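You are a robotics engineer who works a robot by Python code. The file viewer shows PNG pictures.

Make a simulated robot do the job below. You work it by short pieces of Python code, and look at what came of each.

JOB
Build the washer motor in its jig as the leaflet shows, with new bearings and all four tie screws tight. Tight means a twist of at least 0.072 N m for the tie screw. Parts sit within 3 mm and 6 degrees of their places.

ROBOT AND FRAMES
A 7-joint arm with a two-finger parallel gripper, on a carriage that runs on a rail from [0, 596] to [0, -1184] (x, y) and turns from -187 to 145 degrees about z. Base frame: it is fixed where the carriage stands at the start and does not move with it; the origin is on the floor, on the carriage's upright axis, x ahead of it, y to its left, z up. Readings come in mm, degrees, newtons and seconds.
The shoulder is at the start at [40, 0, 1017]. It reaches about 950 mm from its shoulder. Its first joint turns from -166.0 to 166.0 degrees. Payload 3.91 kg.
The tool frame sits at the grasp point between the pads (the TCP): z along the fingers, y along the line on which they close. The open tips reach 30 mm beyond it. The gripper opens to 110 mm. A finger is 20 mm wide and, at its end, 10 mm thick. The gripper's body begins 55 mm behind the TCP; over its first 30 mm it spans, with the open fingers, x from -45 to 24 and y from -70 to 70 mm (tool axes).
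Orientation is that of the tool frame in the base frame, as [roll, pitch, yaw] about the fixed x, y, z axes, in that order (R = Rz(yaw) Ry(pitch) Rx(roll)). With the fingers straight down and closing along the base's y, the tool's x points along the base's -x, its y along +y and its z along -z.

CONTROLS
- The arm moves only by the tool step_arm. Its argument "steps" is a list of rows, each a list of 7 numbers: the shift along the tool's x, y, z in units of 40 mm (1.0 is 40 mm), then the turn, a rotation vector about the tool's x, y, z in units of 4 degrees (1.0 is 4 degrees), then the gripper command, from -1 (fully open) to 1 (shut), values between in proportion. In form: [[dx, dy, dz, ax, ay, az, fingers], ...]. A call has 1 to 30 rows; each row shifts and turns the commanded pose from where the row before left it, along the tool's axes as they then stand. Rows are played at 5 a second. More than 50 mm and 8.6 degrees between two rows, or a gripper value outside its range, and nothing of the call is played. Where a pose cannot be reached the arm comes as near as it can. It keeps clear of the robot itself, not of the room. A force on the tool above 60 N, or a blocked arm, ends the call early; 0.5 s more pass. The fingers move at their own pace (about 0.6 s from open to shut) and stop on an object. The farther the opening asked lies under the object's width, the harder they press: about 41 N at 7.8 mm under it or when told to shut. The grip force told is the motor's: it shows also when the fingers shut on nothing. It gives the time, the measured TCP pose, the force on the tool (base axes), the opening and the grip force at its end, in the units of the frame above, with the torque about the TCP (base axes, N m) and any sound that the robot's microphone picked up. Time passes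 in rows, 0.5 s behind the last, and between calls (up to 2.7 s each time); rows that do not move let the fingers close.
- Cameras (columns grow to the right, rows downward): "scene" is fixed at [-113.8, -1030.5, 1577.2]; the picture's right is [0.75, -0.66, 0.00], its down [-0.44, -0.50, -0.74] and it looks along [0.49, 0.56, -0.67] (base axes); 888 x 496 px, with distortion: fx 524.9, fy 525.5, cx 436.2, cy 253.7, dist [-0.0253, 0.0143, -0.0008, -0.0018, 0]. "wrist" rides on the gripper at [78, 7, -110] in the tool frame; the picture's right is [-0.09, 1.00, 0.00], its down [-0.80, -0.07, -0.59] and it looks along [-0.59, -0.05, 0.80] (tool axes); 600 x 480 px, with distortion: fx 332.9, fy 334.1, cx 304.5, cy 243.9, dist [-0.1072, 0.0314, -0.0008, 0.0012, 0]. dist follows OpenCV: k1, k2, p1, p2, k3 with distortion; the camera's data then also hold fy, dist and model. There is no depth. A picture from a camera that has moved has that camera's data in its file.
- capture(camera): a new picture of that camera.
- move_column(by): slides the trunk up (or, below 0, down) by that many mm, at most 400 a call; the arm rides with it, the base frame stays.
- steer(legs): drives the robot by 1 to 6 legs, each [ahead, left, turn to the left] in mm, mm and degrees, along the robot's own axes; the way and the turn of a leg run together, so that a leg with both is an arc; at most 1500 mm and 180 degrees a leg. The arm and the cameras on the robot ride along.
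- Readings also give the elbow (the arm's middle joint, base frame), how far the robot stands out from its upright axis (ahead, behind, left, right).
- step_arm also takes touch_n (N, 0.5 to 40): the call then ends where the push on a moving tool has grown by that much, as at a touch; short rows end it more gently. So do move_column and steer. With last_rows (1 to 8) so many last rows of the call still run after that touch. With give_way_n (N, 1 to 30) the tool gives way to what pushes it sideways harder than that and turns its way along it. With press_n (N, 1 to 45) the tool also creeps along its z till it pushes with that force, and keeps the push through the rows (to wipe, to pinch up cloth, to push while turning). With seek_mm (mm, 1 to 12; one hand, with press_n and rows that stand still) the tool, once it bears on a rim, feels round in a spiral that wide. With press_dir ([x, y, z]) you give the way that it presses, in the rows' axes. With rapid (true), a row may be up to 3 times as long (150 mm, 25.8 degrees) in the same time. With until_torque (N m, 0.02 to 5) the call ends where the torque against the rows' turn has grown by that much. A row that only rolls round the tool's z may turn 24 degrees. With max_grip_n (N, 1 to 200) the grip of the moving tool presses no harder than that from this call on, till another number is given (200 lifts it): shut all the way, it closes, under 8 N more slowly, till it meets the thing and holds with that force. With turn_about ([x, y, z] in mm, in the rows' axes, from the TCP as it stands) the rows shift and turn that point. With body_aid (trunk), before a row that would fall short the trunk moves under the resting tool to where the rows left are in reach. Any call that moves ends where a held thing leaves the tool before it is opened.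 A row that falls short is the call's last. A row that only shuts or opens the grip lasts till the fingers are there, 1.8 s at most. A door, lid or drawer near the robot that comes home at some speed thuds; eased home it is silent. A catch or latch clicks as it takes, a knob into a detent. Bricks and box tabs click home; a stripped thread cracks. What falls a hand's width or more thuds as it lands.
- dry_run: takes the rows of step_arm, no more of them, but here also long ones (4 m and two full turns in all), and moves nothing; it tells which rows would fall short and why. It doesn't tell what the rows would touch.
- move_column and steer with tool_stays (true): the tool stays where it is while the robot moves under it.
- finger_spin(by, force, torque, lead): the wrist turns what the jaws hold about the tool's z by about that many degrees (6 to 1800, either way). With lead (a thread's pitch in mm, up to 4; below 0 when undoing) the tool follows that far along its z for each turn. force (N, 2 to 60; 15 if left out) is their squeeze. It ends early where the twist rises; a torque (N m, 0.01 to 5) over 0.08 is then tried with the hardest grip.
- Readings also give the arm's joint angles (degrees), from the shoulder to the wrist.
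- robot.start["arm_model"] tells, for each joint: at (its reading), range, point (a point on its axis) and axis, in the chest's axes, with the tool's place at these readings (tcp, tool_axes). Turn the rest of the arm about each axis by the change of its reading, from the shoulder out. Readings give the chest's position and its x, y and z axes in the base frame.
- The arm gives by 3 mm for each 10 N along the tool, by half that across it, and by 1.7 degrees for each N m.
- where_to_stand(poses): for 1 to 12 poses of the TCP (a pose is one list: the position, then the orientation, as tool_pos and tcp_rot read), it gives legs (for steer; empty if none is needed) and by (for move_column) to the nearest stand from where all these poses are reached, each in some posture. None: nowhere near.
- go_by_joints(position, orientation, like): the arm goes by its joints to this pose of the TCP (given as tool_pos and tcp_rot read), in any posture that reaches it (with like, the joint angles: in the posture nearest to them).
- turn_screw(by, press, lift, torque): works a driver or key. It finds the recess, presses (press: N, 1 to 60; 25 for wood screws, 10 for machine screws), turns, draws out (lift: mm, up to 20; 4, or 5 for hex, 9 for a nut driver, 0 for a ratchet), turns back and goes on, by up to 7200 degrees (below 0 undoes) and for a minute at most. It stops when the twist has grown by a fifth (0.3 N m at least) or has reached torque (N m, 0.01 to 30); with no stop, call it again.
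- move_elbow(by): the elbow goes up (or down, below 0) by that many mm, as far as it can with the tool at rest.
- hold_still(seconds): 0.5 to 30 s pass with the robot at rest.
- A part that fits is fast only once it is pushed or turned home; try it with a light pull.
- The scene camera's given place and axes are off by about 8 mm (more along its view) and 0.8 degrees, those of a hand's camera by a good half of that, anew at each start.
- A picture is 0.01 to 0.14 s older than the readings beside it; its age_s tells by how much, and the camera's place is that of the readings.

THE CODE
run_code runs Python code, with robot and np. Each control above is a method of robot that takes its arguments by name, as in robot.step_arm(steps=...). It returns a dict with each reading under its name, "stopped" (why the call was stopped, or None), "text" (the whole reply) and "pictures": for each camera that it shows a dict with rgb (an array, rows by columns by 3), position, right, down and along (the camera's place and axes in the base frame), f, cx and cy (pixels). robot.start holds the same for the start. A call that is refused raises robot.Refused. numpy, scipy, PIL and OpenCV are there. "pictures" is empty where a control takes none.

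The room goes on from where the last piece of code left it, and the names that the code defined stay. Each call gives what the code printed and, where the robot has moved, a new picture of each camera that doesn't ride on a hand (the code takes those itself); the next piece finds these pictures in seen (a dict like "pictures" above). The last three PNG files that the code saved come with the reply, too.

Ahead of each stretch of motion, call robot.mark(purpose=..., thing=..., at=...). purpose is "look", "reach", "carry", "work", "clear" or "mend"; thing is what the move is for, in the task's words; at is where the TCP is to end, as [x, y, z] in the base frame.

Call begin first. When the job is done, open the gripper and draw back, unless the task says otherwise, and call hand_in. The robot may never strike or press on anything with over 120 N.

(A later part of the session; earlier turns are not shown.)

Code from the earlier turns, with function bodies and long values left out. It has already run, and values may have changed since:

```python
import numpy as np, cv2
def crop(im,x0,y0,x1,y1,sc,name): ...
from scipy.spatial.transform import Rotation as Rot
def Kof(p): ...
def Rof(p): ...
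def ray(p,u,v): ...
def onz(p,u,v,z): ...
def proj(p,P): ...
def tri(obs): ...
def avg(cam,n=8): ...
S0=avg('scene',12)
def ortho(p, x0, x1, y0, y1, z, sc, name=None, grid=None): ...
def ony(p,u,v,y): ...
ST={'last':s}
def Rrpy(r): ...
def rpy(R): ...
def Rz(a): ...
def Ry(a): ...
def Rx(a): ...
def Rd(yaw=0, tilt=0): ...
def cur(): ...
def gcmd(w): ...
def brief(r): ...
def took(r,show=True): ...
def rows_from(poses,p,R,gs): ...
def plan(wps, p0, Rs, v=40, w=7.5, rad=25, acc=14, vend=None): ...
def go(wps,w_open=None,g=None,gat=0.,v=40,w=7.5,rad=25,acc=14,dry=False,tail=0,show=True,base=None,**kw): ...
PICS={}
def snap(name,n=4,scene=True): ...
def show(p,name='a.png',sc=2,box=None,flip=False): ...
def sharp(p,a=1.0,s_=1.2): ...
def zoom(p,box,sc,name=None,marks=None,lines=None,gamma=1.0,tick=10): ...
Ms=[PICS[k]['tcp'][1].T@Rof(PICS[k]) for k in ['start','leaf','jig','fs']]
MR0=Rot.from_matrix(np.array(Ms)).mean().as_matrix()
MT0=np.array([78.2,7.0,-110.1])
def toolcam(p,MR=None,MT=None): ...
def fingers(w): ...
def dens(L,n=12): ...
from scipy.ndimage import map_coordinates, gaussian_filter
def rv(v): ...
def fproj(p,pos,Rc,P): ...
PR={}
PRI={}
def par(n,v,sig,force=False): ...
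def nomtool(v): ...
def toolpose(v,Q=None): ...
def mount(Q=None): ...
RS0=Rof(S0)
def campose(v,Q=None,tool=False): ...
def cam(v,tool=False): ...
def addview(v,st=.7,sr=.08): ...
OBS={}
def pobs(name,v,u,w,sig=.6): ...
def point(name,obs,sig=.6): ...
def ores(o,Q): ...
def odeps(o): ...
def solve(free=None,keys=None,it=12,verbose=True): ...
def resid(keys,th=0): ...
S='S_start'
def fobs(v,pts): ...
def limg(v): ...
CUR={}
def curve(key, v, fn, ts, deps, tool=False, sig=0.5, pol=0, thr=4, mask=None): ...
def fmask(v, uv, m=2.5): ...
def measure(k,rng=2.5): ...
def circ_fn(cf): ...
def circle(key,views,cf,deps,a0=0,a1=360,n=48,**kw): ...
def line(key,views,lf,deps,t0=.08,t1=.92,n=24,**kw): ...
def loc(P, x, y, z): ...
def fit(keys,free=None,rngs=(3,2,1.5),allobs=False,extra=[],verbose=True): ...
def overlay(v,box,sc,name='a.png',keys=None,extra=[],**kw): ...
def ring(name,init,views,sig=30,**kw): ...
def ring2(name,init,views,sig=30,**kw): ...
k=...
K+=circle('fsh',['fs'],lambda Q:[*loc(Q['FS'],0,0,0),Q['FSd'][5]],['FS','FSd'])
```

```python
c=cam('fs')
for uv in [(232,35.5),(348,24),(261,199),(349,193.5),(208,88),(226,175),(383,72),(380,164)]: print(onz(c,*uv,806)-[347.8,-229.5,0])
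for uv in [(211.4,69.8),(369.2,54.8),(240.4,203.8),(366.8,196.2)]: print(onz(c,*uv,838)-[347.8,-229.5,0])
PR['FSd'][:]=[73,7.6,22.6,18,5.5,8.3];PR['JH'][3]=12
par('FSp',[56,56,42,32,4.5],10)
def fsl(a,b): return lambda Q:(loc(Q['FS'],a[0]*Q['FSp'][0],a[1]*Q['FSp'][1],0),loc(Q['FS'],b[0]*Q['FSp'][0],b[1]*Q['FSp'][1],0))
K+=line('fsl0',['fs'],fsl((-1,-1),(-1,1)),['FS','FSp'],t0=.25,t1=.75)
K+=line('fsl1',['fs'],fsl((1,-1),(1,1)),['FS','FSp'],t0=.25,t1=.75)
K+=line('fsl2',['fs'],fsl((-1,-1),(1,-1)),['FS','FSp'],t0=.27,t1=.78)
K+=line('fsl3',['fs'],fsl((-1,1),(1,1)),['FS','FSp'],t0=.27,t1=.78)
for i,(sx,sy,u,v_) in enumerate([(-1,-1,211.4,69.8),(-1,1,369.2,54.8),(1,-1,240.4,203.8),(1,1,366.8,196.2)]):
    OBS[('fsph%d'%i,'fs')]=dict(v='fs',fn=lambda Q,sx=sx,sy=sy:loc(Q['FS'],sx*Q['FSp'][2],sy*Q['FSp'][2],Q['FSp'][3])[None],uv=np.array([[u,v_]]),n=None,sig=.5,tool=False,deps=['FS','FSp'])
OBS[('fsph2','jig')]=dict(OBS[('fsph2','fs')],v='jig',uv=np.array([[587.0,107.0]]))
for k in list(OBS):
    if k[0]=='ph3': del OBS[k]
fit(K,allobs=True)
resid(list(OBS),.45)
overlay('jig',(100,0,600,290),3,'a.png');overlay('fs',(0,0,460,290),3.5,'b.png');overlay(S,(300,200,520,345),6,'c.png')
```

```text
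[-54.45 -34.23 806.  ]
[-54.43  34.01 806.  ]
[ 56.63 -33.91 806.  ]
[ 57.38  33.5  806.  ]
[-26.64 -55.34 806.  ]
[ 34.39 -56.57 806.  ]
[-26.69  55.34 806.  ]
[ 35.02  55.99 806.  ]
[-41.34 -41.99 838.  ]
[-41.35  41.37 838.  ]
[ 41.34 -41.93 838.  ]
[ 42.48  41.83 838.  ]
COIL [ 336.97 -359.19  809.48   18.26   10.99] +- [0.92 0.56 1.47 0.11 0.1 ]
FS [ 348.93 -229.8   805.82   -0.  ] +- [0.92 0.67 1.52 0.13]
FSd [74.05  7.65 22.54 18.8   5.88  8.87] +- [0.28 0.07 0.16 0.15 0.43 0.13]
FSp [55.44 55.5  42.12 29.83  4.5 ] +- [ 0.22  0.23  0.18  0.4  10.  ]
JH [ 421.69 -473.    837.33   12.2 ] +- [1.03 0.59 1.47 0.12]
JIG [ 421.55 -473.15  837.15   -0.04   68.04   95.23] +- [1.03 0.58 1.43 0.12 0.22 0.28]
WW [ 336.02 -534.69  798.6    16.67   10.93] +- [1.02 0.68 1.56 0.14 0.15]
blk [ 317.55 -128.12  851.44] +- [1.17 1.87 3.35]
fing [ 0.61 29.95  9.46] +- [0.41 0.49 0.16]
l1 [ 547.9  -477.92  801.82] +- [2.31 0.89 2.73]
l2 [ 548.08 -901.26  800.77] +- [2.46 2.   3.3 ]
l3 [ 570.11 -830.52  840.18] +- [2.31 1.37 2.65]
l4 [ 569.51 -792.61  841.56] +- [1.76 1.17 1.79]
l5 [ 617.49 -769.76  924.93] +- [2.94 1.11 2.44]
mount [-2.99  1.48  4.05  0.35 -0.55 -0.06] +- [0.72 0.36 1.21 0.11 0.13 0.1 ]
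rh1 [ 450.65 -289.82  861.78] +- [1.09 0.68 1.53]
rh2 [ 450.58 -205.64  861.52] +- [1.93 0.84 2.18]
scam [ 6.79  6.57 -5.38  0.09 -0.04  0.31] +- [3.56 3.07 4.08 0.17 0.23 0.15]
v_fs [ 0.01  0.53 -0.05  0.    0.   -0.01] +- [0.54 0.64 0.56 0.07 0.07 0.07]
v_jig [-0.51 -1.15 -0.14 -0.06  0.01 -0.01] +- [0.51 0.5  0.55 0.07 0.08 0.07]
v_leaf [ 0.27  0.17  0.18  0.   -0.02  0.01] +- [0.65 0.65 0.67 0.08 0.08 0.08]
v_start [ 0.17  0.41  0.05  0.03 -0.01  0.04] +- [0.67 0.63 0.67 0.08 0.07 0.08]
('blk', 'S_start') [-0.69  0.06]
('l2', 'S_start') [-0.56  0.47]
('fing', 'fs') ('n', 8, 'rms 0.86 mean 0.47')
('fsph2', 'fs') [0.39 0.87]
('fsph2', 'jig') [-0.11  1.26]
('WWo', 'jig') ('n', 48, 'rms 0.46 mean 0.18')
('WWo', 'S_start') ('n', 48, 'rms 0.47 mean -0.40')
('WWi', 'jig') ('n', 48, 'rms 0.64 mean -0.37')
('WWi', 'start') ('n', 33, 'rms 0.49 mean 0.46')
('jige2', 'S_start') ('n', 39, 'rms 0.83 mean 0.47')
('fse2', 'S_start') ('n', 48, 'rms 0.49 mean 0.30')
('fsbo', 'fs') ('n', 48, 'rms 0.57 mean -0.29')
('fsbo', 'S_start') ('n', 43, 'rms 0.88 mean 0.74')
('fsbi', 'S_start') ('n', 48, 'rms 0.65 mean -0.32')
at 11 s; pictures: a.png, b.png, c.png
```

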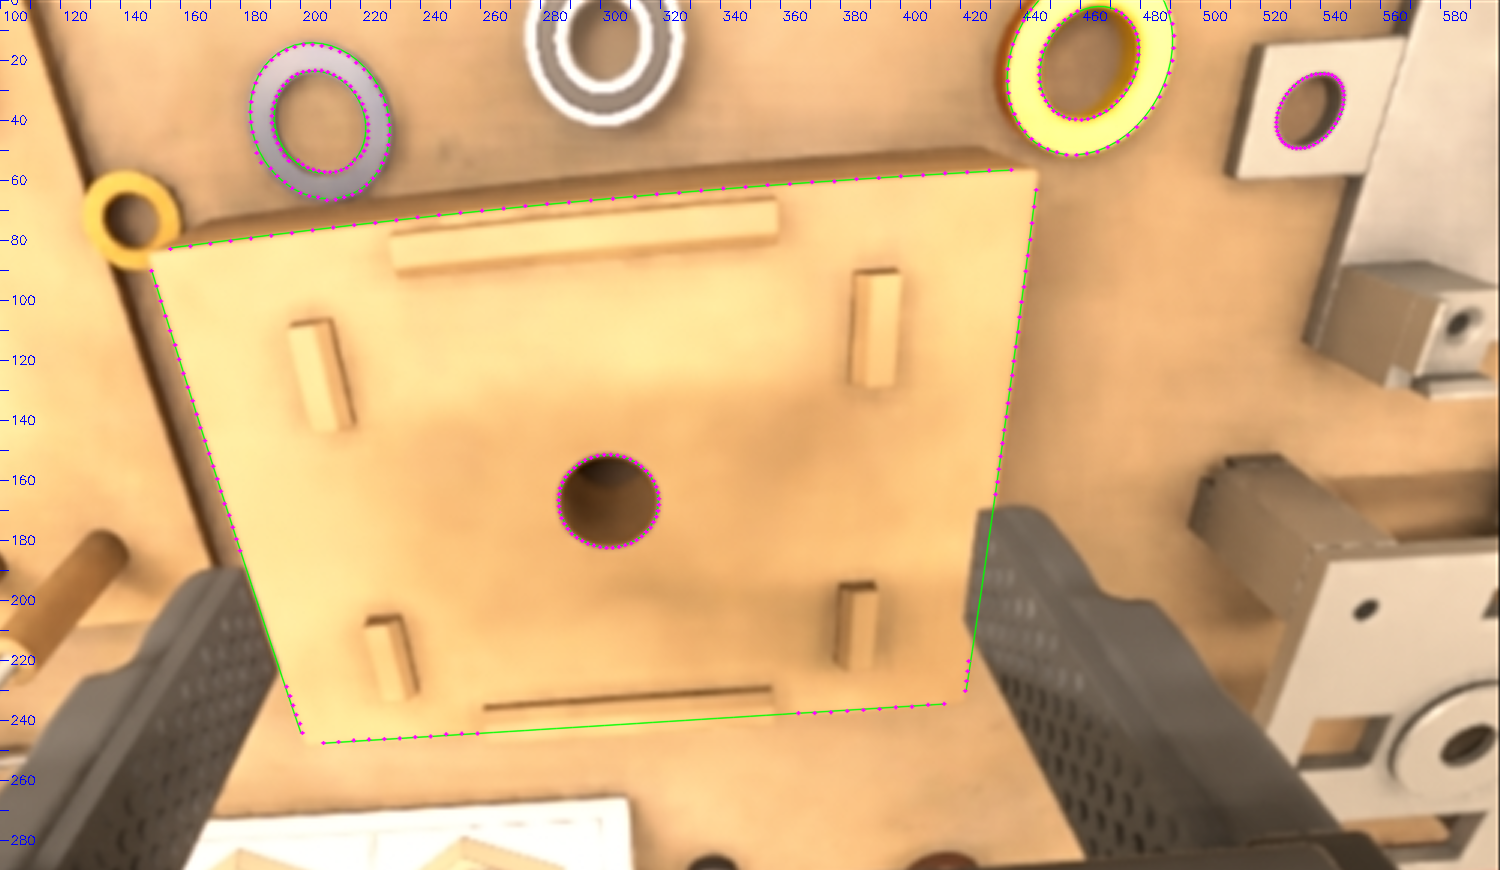

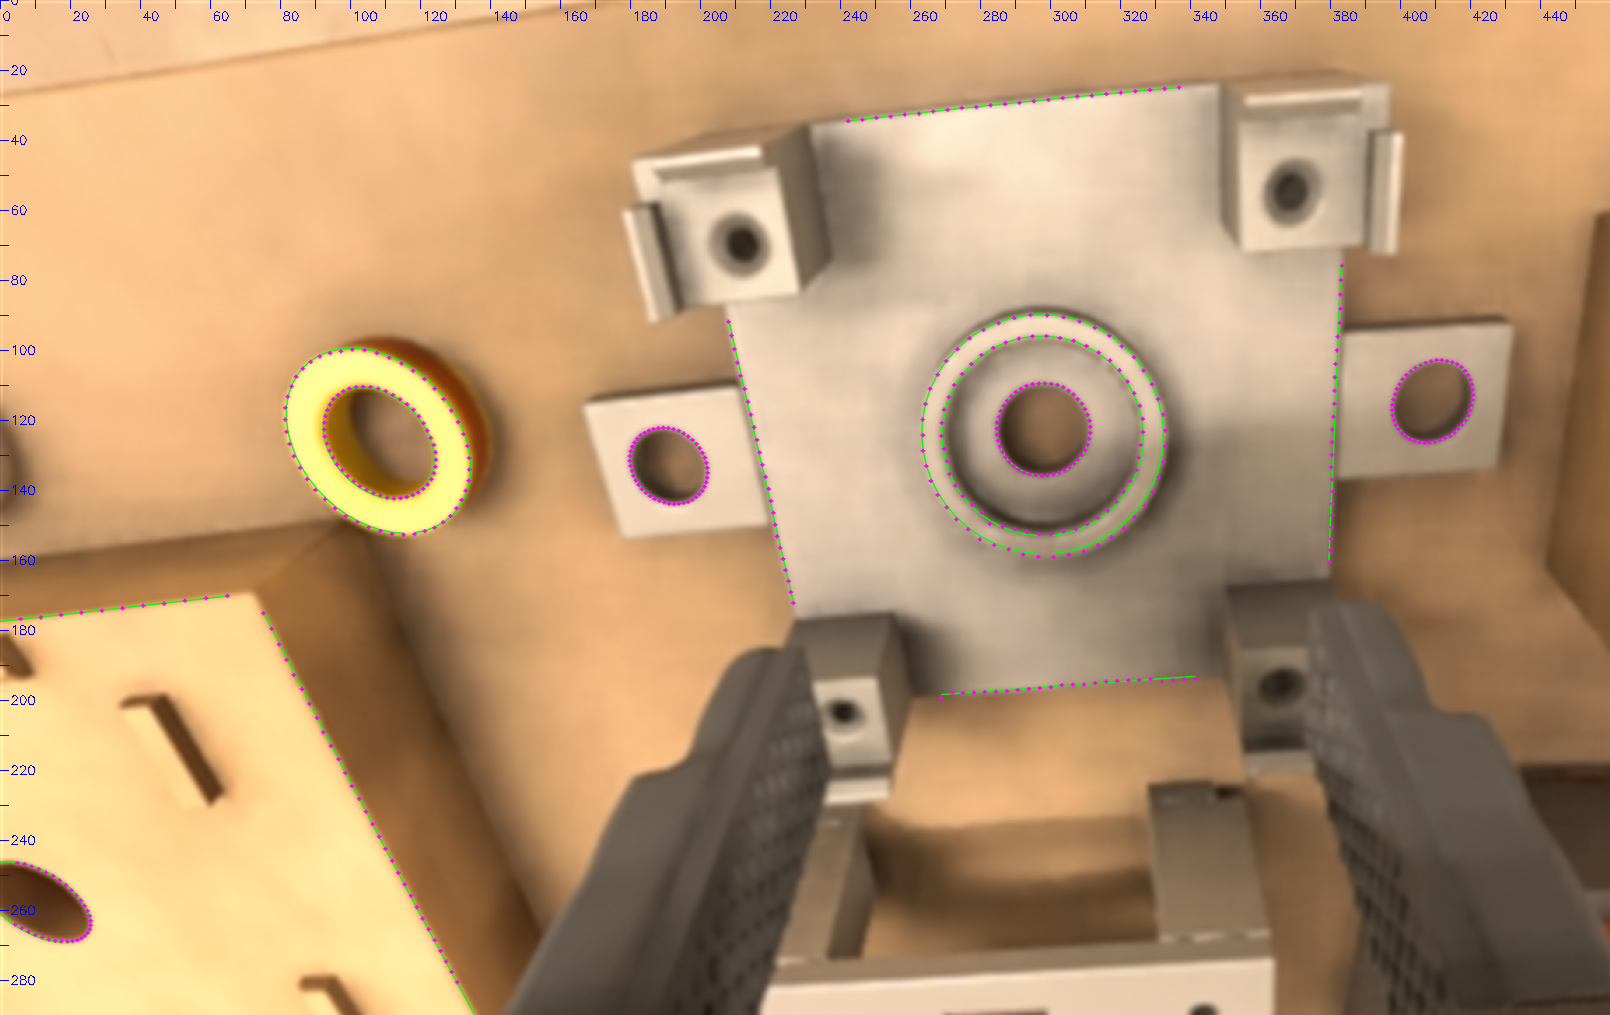

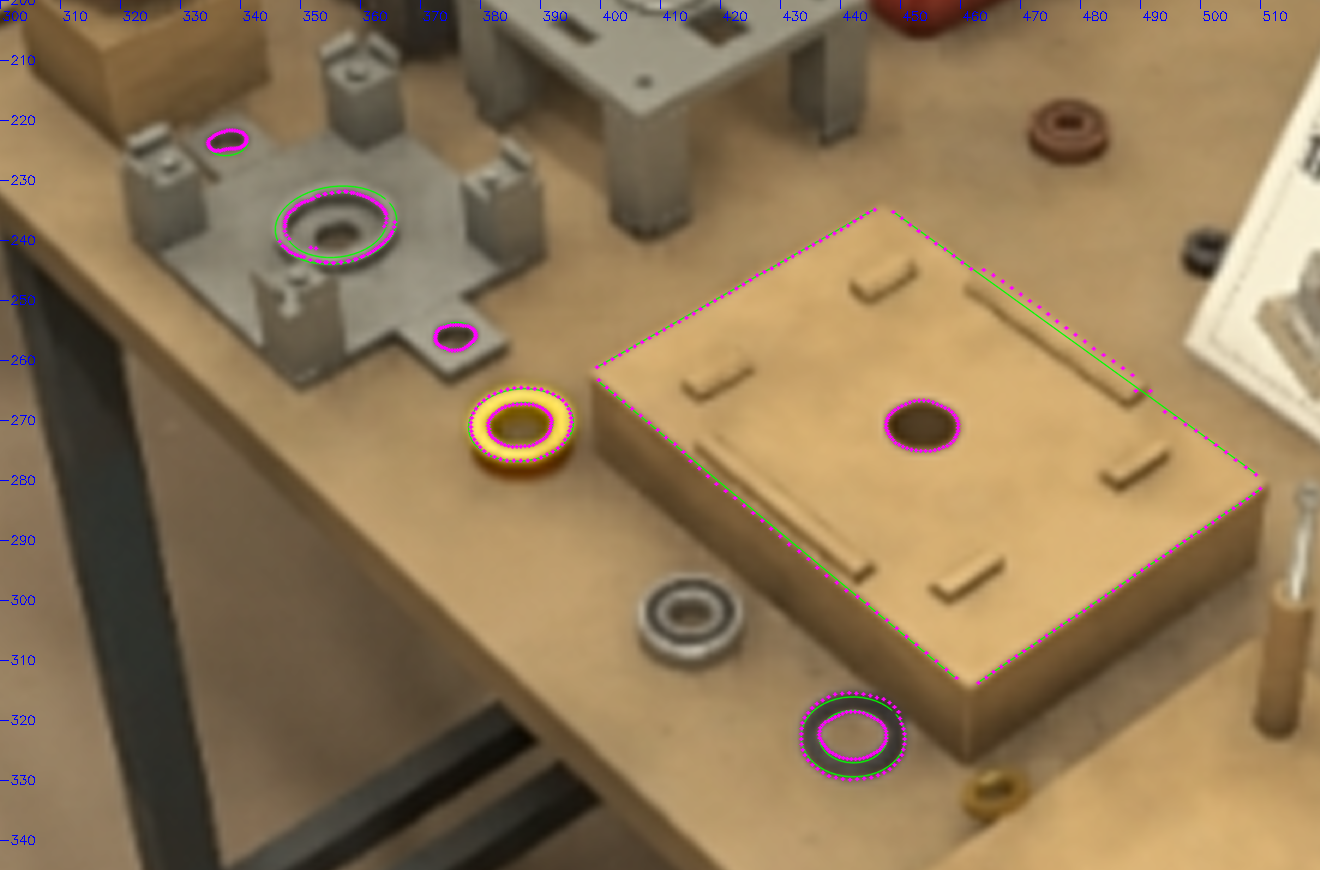

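```python
ST['cmd']=toolpose('fs');print(ST['cmd'][0],rpy(ST['cmd'][1]))
_go=go
def mv(wps,**kw): return _go(wps,base=ST['cmd'],**kw)
def implied():
    p=robot.capture(camera='wrist')['pictures']['wrist'];Rt=Rof(p)@MR0.T;return p['position']-Rt@MT0,Rt
def chk():
    t,R=implied();c,Rc=ST['cmd'];print('  cmd',c,'pic-cmd',t-c,'rot',np.degrees(Rot.from_matrix(R@Rc.T).as_rotvec()),'read-cmd',cur()[0]-c);return t,R
def creep(d,step=1.0,touch=3,g=None,last=None,**kw):
    # straight guarded move by vector d (base axes)
    p,R=ST['cmd'];d=np.array(d,float);n=max(1,int(np.ceil(np.linalg.norm(d)/step)));g=ST['g'] if g is None else g
    rows=[[*map(float,R.T@d/n/40),0,0,0,g]]*n
    if touch: kw['touch_n']=touch
    r=took(robot.step_arm(steps=rows,**kw));ST['g']=g
    if not r['stopped'] and 'press_n' not in kw: ST['cmd']=(p+d,R)
    return r
robot.mark(purpose="reach",thing="front end shield",at=[348.9,-229.8,836])
r=mv([([348.9,-229.8,880],Rd()),([348.9,-229.8,842],Rd())],v=30,acc=10);chk()
snap('fs2',6,scene=False);addview('fs2')
r=creep([0,0,-12],step=1,touch=3);chk()
snap('fs3',6);addview('fs3')
show(PICS['fs3'],'a.png',2.5,(0,0,600,330))
```

```text
[ 356.33 -226.24  923.38] [-179.98    0.31 -179.74]
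t 13.1 pos [348.3, -230.8, 842.1] rot [-179.9, 0.1, 179.7] F [-0.7, 0.4, -0.2] T [-0.02, -0.03, -0.03] w 64.5 gf 0.1 stop None
   > joints allow a turn about the tool's z of: [200.0, -270.0]
  cmd [ 348.9 -229.8  842. ] pic-cmd [-1.32 -1.83 -1.51] rot [-0.07 -0.06 -0.21] read-cmd [-0.6 -1.   0.1]
t 14.7 pos [348.5, -231.2, 838.1] rot [-180.0, 0.1, 179.7] F [0.2, 0.1, -0.2] T [-0.01, -0.01, 0.04] w 64.5 gf 0.2 stop stopped in row 6: the force on the tool changed by as much as was asked; the commanded pose now lies on the row's line, as far along as the tool got
   > joints allow a turn about the tool's z of: [200.0, -270.0]
   > stopped in row 6: the force on the tool changed by as much as was asked; the commanded pose now lies on the row's line, as far along as the tool got
  cmd [ 348.9 -229.8  842. ] pic-cmd [-1.29 -2.52 -4.15] rot [ 0.06  0.03 -0.25] read-cmd [-0.4 -1.4 -3.9]
at 15 s; pictures: scene, a.png
```

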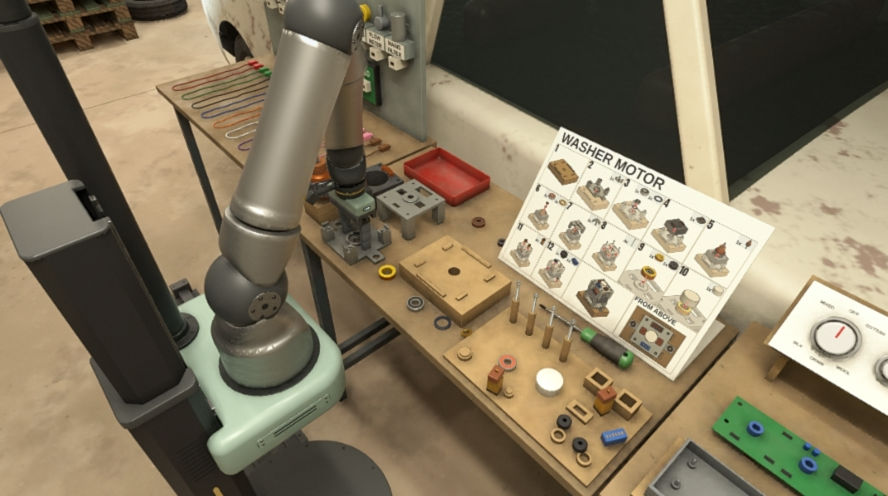

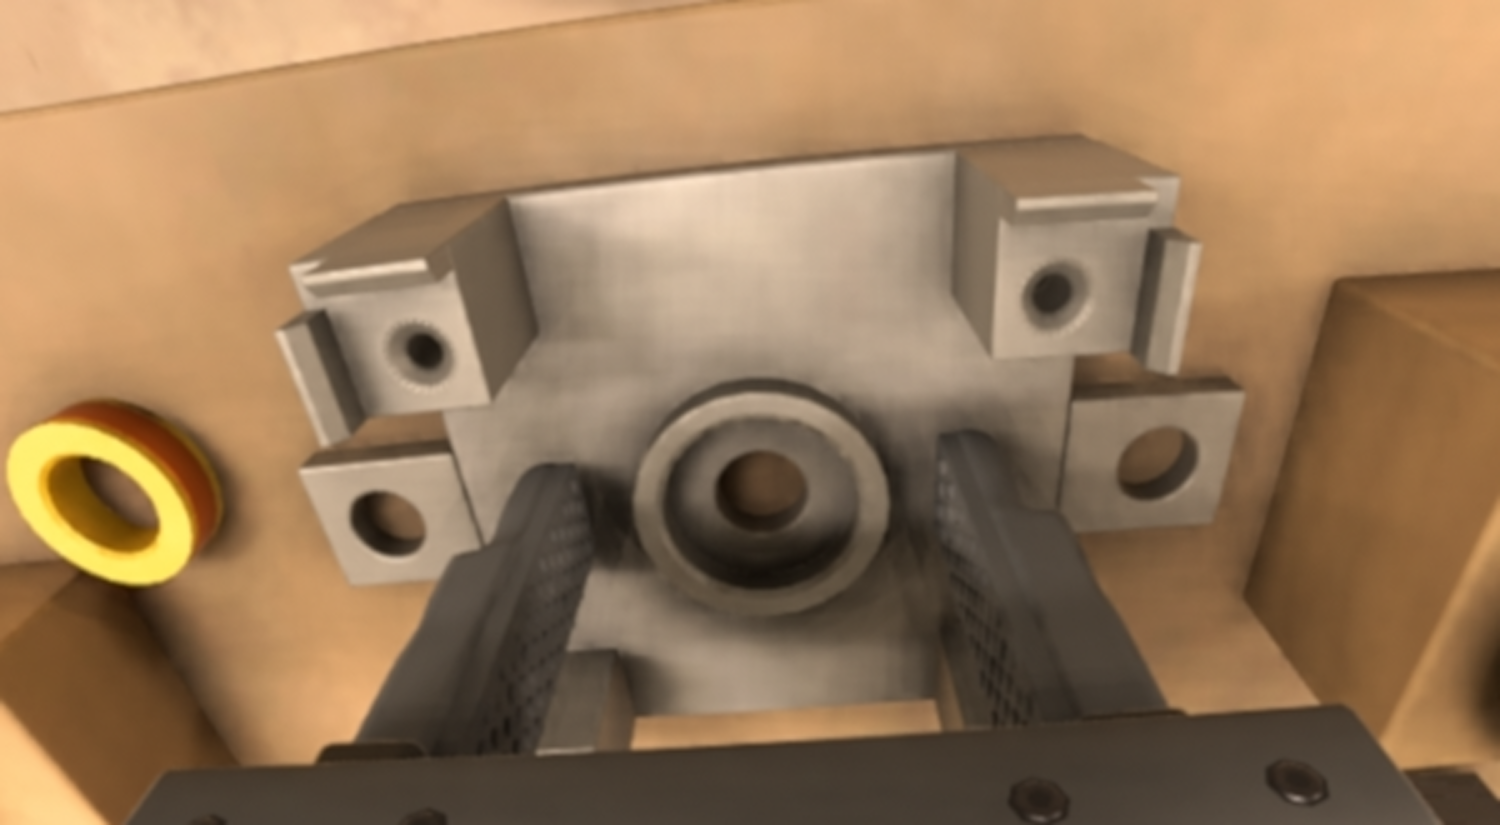

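```python
def copyview(keys,v0,v1):
    ks=[]
    for k in list(keys):
        if k[1]==v0 and k in CUR: CUR[(k[0],v1)]=dict(CUR[k],v=v1);ks.append((k[0],v1))
    return ks
PR['FS'][2]+=1
for v in('fs2','fs3'):
    ks=copyview([k for k in K if k[0].startswith(('fs','COIL'))],'fs',v)
    fit(ks,free=['v_'+v],rngs=(5,3,2),verbose=True);K+=ks
    for i,(sx,sy) in enumerate([(-1,-1),(-1,1)]):
        K+=circle('fscs%d'%i,[v],lambda Q,sx=sx,sy=sy:[*loc(Q['FS'],sx*Q['FSp'][2],sy*Q['FSp'][2],Q['FSp'][3]),Q['FSp'][4]],['FS','FSp'],n=24)
fit(K,allobs=True)
resid(list(OBS),.55)
overlay('fs2',(0,30,520,300),3,'a.png');overlay('fs3',(0,30,520,300),3,'b.png')
for v in('fs','fs2','fs3'):
    t,R=toolpose(v);print(v,t,rpy(R),R.T@(PR['FS'][:3]-t))
```

```text
v_fs2 [ 0.44  1.51  1.27  0.08  0.   -0.01] +- [0.07 0.08 0.1  0.06 0.07 0.04]
v_fs3 [ 0.75  1.83  0.22  0.07 -0.    0.03] +- [0.06 0.07 0.09 0.06 0.07 0.04]
COIL [ 336.4  -359.79  809.99   18.13   10.97] +- [0.81 0.43 1.32 0.09 0.07]
FS [ 348.33 -230.85  806.42   -0.03] +- [0.79 0.41 1.34 0.1 ]
FSd [73.77  7.62 22.78 18.92  7.43  8.72] +- [0.23 0.05 0.09 0.09 0.14 0.07]
FSp [55.35 55.38 41.85 30.1   4.37] +- [0.17 0.18 0.13 0.22 0.04]
JH [ 420.96 -473.32  837.89   12.16] +- [0.94 0.53 1.33 0.12]
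JIG [ 420.83 -473.48  837.74   -0.02   67.86   95.03] +- [0.94 0.51 1.29 0.12 0.19 0.23]
WW [ 335.43 -534.89  799.15   16.71   10.87] +- [0.95 0.6  1.44 0.15 0.15]
blk [ 317.07 -129.58  852.15] +- [1.06 1.71 3.26]
fing [ 0.66 29.95  9.47] +- [0.41 0.49 0.16]
l1 [ 547.03 -478.19  802.21] +- [2.25 0.83 2.66]
l2 [ 547.23 -900.92  801.51] +- [2.41 1.9  3.21]
l3 [ 569.22 -830.27  840.84] +- [2.25 1.28 2.55]
l4 [ 568.78 -792.45  842.02] +- [1.71 1.09 1.69]
l5 [ 616.5  -769.56  925.41] +- [2.86 1.04 2.35]
mount [-3.07  1.58  3.85  0.39 -0.48 -0.08] +- [0.68 0.27 1.19 0.07 0.09 0.09]
rh1 [ 449.74 -290.61  862.27] +- [0.98 0.54 1.38]
rh2 [ 449.58 -206.75  862.02] +- [1.86 0.65 2.09]
scam [ 6.88  7.76 -5.69  0.06 -0.03  0.29] +- [3.51 2.88 4.05 0.16 0.23 0.15]
v_fs [-0.19 -0.53 -0.24  0.01  0.   -0.03] +- [0.38 0.4  0.42 0.07 0.07 0.05]
v_fs2 [ 0.08  0.5   0.6   0.02  0.02 -0.  ] +- [0.38 0.39 0.38 0.06 0.07 0.05]
v_fs3 [ 0.36  0.85 -0.46 -0.03 -0.01  0.03] +- [0.38 0.39 0.38 0.06 0.07 0.05]
v_jig [-0.81 -1.44 -0.15 -0.07  0.01 -0.  ] +- [0.44 0.48 0.47 0.07 0.08 0.06]
v_leaf [ 0.27  0.25  0.15  0.01 -0.02  0.01] +- [0.65 0.65 0.67 0.08 0.08 0.08]
v_start [ 0.24  0.32  0.14  0.02 -0.03  0.03] +- [0.65 0.61 0.65 0.08 0.07 0.07]
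('fing', 'fs') ('n', 8, 'rms 0.87 mean 0.47')
('fsph2', 'fs') [0.39 0.87]
('fsph2', 'jig') [0.3  1.16]
('WWo', 'jig') ('n', 48, 'rms 0.57 mean 0.26')
('WWi', 'jig') ('n', 48, 'rms 0.63 mean -0.35')
('COILo', 'fs') ('n', 48, 'rms 0.55 mean -0.07')
('jige2', 'S_start') ('n', 39, 'rms 0.85 mean 0.50')
('fsbi', 'fs') ('n', 44, 'rms 0.90 mean 0.49')
('fsbi', 'S_start') ('n', 47, 'rms 0.79 mean -0.09')
('COILo', 'fs2') ('n', 48, 'rms 0.88 mean 0.14')
('COILo', 'fs3') ('n', 47, 'rms 0.97 mean 0.20')
fs [ 356.13 -227.29  923.18] [-179.99    0.3  -179.76] [  8.44  -3.51 116.72]
fs2 [ 347.66 -231.13  841.09] [-179.95    0.04  179.78] [-0.64  0.32 34.67]
fs3 [ 347.97 -231.48  837.39] [179.97  -0.03 179.78] [-0.37  0.61 30.97]
at 15 s; pictures: a.png, b.png
```

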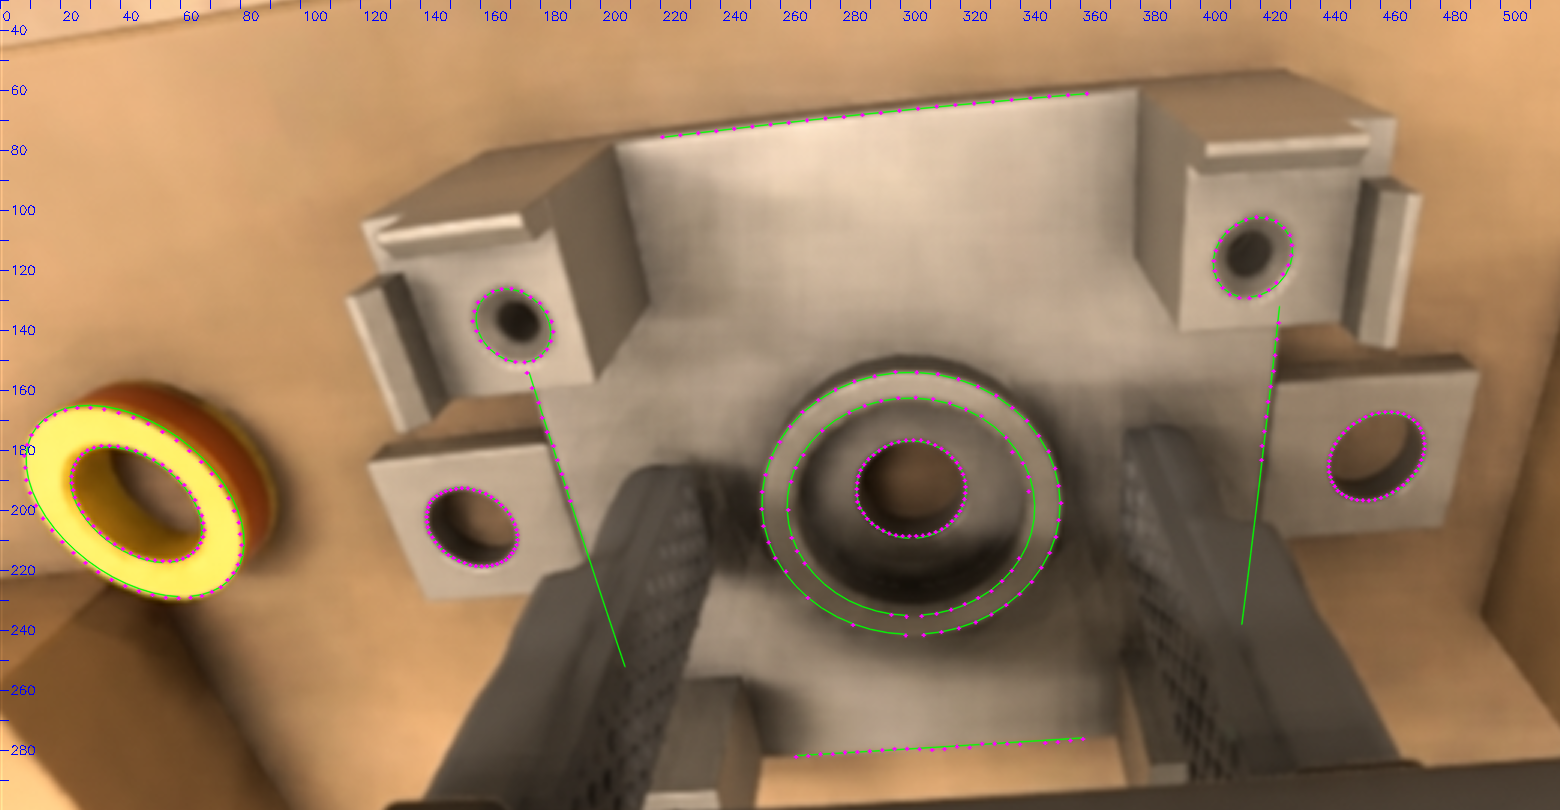

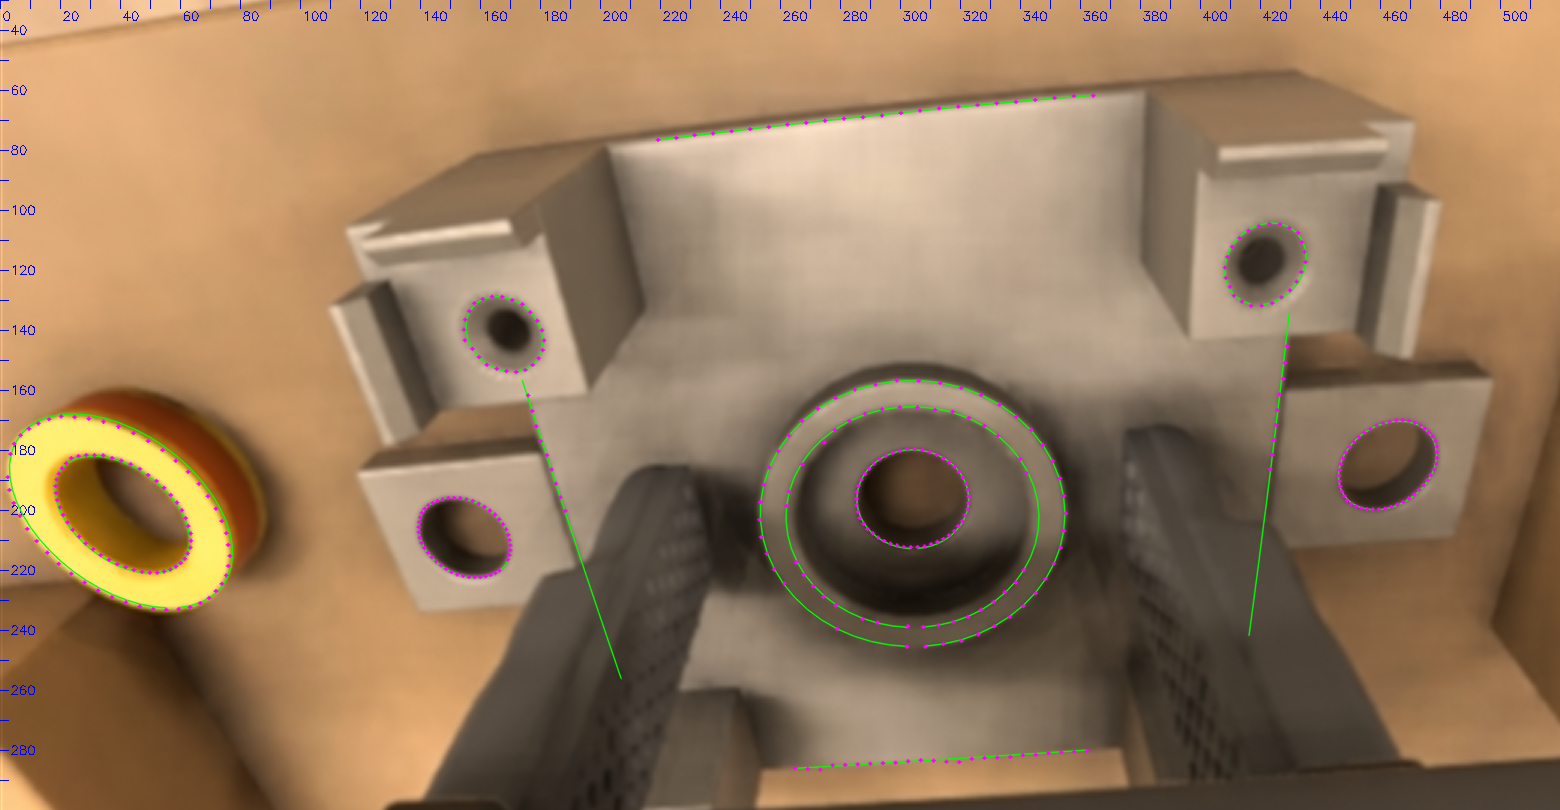

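```python
ST['cmd']=(toolpose('fs3')[0],toolpose('fs3')[1])
def grip(g=1.,d=(0,0,0),n=3,**kw):
    p,R=ST['cmd'];d=np.array(d,float)
    rows=[[*map(float,R.T@d/40),0,0,0,g]]+[[0,0,0,0,0,0,g]]*(n-1)
    r=took(robot.step_arm(steps=rows,**kw));ST['g']=g;ST['cmd']=(p+d,R);return r
r=grip(1.,(0.3,0.5,0))
robot.mark(purpose="carry",thing="front end shield",at=[421,-473.4,878])
r=mv([([348.3,-235,928],Rd()),([420.9,-473.4,928],Rd()),([420.9,-473.4,897],Rd())],rad=[40,25],v=36,acc=10,tail=2);chk()
snap('fs4',6);addview('fs4')
show(PICS['fs4'],'a.png',2.5,(0,0,600,330))
```

```text
t 15.7 pos [348.7, -230.7, 838.6] rot [-180.0, 0.1, 179.7] F [0.1, 0.5, -0.2] T [0.0, 0.07, 0.04] w 45.7 gf 40.7 stop None
   > mean force: [-0.11, -0.36, 0.39]
   > joints allow a turn about the tool's z of: [200.0, -270.0]
t 19.3 pos [421.0, -474.5, 897.3] rot [-180.0, 0.1, -179.9] F [0.2, -0.6, -4.0] T [0.01, 0.0, 0.0] w 45.7 gf 40.5 stop None
   > mean force: [0.2, -0.12, -4.71]
   > joints allow a turn about the tool's z of: [240.0, -230.0]
  cmd [ 420.9 -473.4  897. ] pic-cmd [-0.37  0.83  0.62] rot [0.09 0.05 0.26] read-cmd [ 0.1 -1.1  0.3]
at 19 s; pictures: scene, a.png
```

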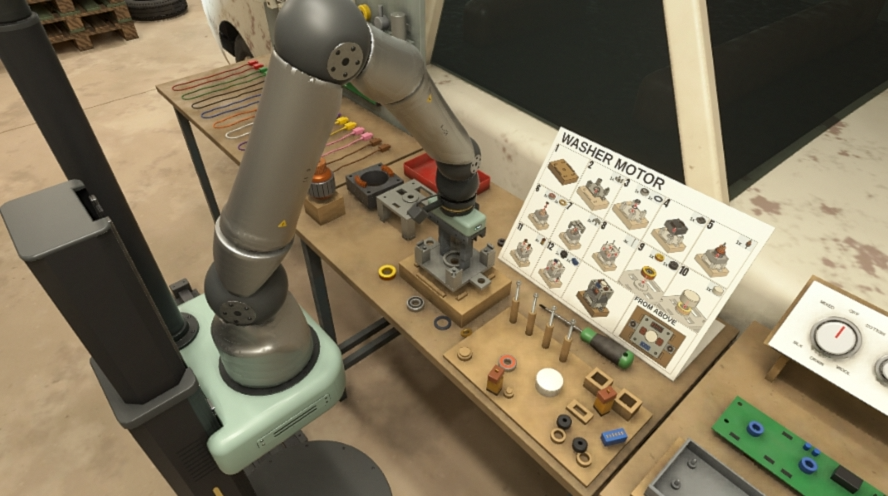

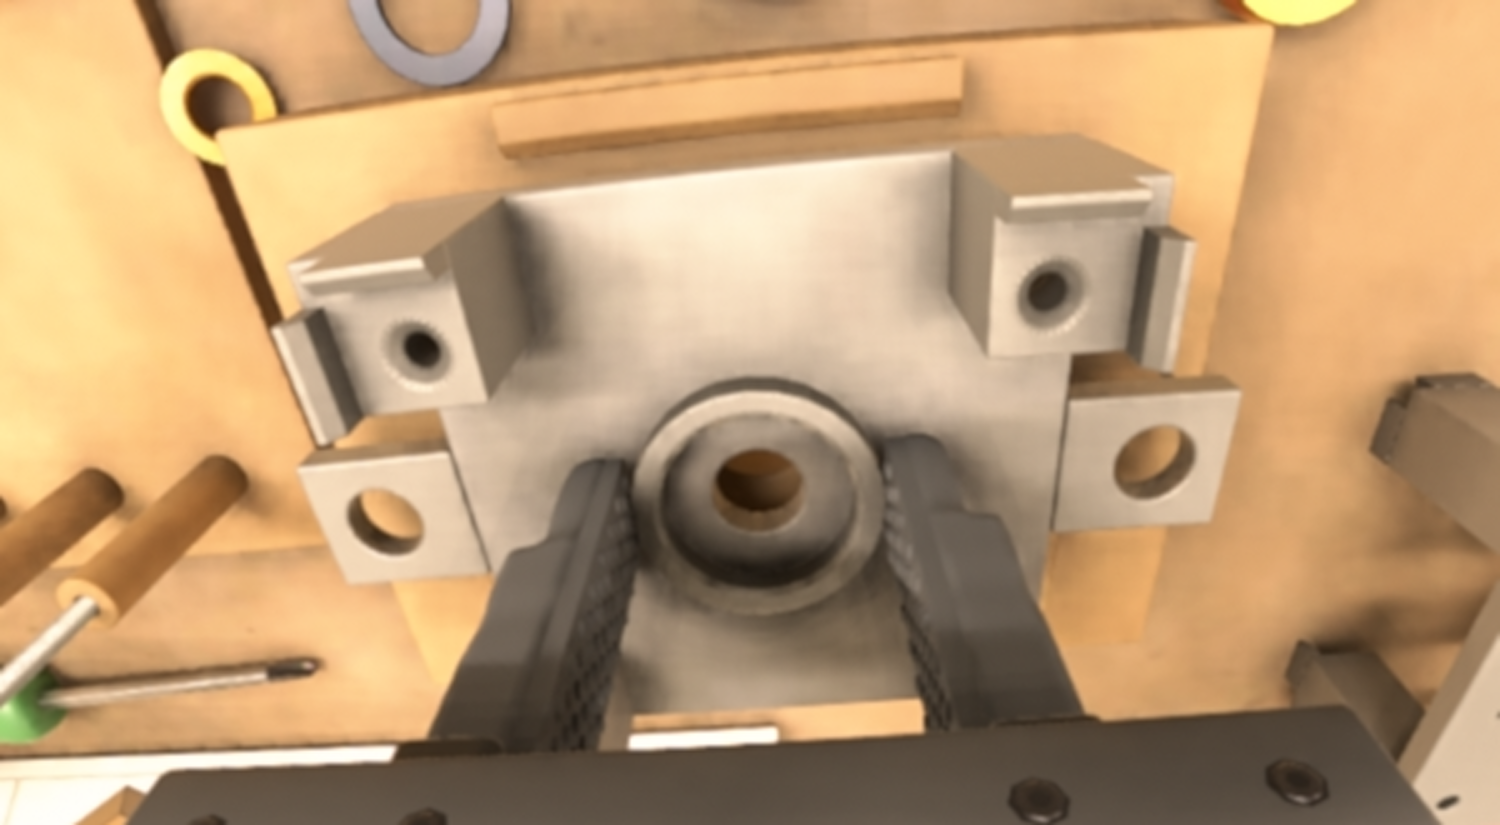

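```python
v='fs4'
def hull_mask(polys):
    def m(uv):
        ok=np.ones(len(uv),bool)
        for h in polys:
            h=np.float32(h);ok&=np.array([cv2.pointPolygonTest(h,(float(a),float(b)),True)<-2.5 for a,b in uv])
        return ok
    return m
fsm=hull_mask([[(105,130),(115,100),(160,78),(430,50),(480,90),(498,155),(486,212),(420,215),(400,300),(180,300),(135,235)]])
ks=copyview([k for k in K if k[0].startswith(('jige','WW'))],'jig',v)
for k in ks: CUR[k]['mask']=fsm
fit(ks,free=['v_'+v],rngs=(4,3,2));K+=ks
# the held shield, in the base frame, with tilt
def loc6(P,x,y,z): return P[:3]+rv(P[3:6])@np.array([x,y,z])
def circ6(name,cf):
    def fn(Q,t):
        x,y,z,r=cf(Q);P=Q[name];return P[:3]+np.stack([x+r*np.cos(t),y+r*np.sin(t),np.full_like(t,z)],1)@rv(P[3:6]).T
    return fn
def c6(key,v,name,cf,deps=[],a0=0,a1=360,n=48,**kw):
    curve(key,v,circ6(name,cf),np.radians(np.linspace(a0,a1,n,endpoint=(a1-a0)<360)),[name]+deps,**kw);return [(key,v)]
def l6(key,v,name,a,b,deps=[],**kw):
    fa=a if callable(a) else (lambda Q:a);fb=b if callable(b) else (lambda Q:b)
    return line(key,[v],lambda Q:(loc6(Q[name],*fa(Q)),loc6(Q[name],*fb(Q))),[name]+deps,**kw)
def fsmodel(v,name):
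    d=PR['FSd'].copy();p=PR['FSp'].copy();ks=[]
    for i,sy in enumerate((-1,1)):
        ks+=c6(name+'e%d'%i,v,name,lambda Q,sy=sy:[0,sy*d[0],0,d[1]])
        ks+=c6(name+'c%d'%i,v,name,lambda Q,sy=sy:[-p[2],sy*p[2],p[3],p[4]],n=24)
        ks+=l6(name+'l%d'%i,v,name,(sy*p[0],-28,0),(sy*p[0],28,0))
    ks+=c6(name+'bo',v,name,lambda Q:[0,0,d[4],d[2]])+c6(name+'bi',v,name,lambda Q:[0,0,d[4],d[3]])+c6(name+'h',v,name,lambda Q:[0,0,0,d[5]])
    return ks
t,R=toolpose(v)
par('FSh',[*(t+[0,0,-31]),0,0,0],10)
k2=fsmodel(v,'FSh');fit(k2,free=['FSh'],rngs=(4,3,2))
fit(K,allobs=True,rngs=(2,),verbose=['mount','JIG','JH','FSh','v_fs4','WW'])
print(toolpose(v)[0],rpy(toolpose(v)[1]))
overlay(v,(0,0,600,300),2.6,'a.png')
```

```text
v_fs4 [ 0.79 -0.26  0.18 -0.   -0.01 -0.01] +- [0.11 0.17 0.14 0.08 0.07 0.05]
FSh [ 421.47 -472.68  866.53    0.12    0.05    0.41] +- [0.06 0.05 0.1  0.1  0.08 0.06]
FSh [ 421.08 -472.52  866.83    0.13   -0.      0.4 ] +- [0.8  0.43 1.2  0.14 0.14 0.11]
JH [ 420.55 -473.17  838.32   12.15] +- [0.87 0.47 1.3  0.12]
JIG [ 420.41 -473.32  838.15   -0.06   67.85   94.95] +- [0.86 0.44 1.25 0.1  0.19 0.22]
WW [ 335.27 -534.84  799.41   16.58   11.19] +- [0.86 0.53 1.38 0.1  0.1 ]
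mount [-2.84  1.63  3.6   0.39 -0.51 -0.06] +- [0.68 0.26 1.17 0.06 0.09 0.08]
v_fs4 [ 0.53 -0.12  0.18  0.   -0.03  0.  ] +- [0.39 0.41 0.4  0.08 0.08 0.06]
[ 421.06 -472.69  897.8 ] [ 179.91   -0.02 -179.74]
at 19 s; pictures: a.png
```

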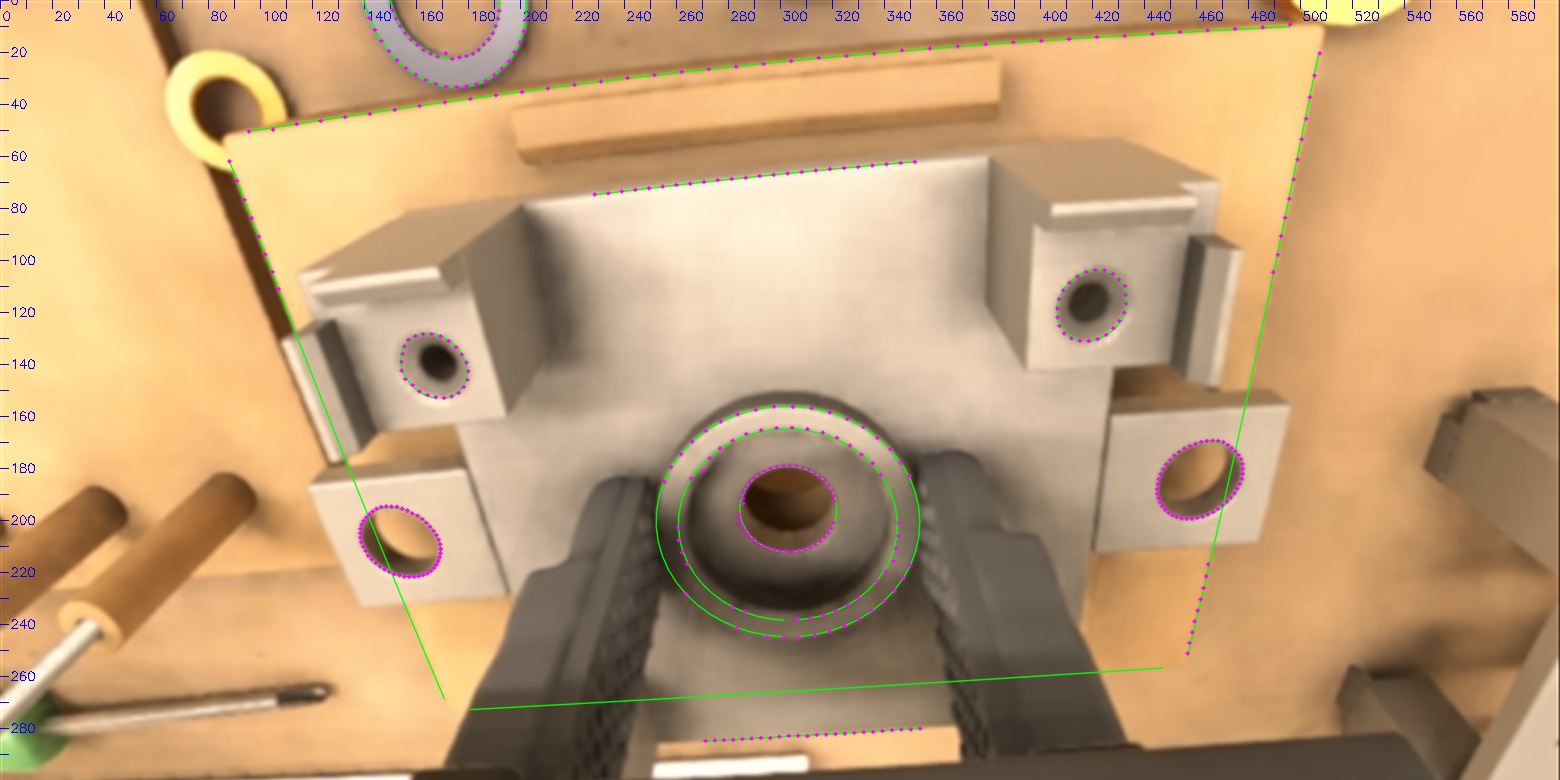

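```python
def rel(d,yaw=0,**kw):
    p,R=ST['cmd'];return mv([(p+np.array(d,float),Rz(yaw)@R)],**kw)
r=rel([-.6,-.8,-11],yaw=-.45,v=20,acc=8)
r=creep([0,0,-16],step=1.5,touch=7);chk()
snap('fs5',6);addview('fs5')
show(PICS['fs5'],'a.png',2.5,(0,0,600,330));zoom(PICS['S_fs5'],(390,200,520,330),8,'b.png')
```

```text
t 20.2 pos [420.6, -475.8, 887.9] rot [-180.0, 0.1, 179.7] F [-0.1, 0.2, -4.2] T [0.01, 0.0, 0.02] w 45.7 gf 41.0 stop None
   > joints allow a turn about the tool's z of: [240.0, -230.0]
t 22.4 pos [420.3, -474.6, 878.5] rot [-179.9, 0.1, 179.7] F [-0.7, 0.3, -1.9] T [0.19, 0.08, 0.05] w 45.7 gf 41.1 stop stopped in row 8: the force on the tool changed by as much as was asked; the commanded pose now lies on the row's line, as far along as the tool got
   > joints allow a turn about the tool's z of: [240.0, -230.0]
   > stopped in row 8: the force on the tool changed by as much as was asked; the commanded pose now lies on the row's line, as far along as the tool got
  cmd [ 420.3 -474.2  886. ] pic-cmd [ 0.71  1.38 -8.  ] rot [ 0.01 -0.07  0.2 ] read-cmd [ 0.  -0.4 -7.5]
at 22 s; pictures: scene, a.png, b.png
```

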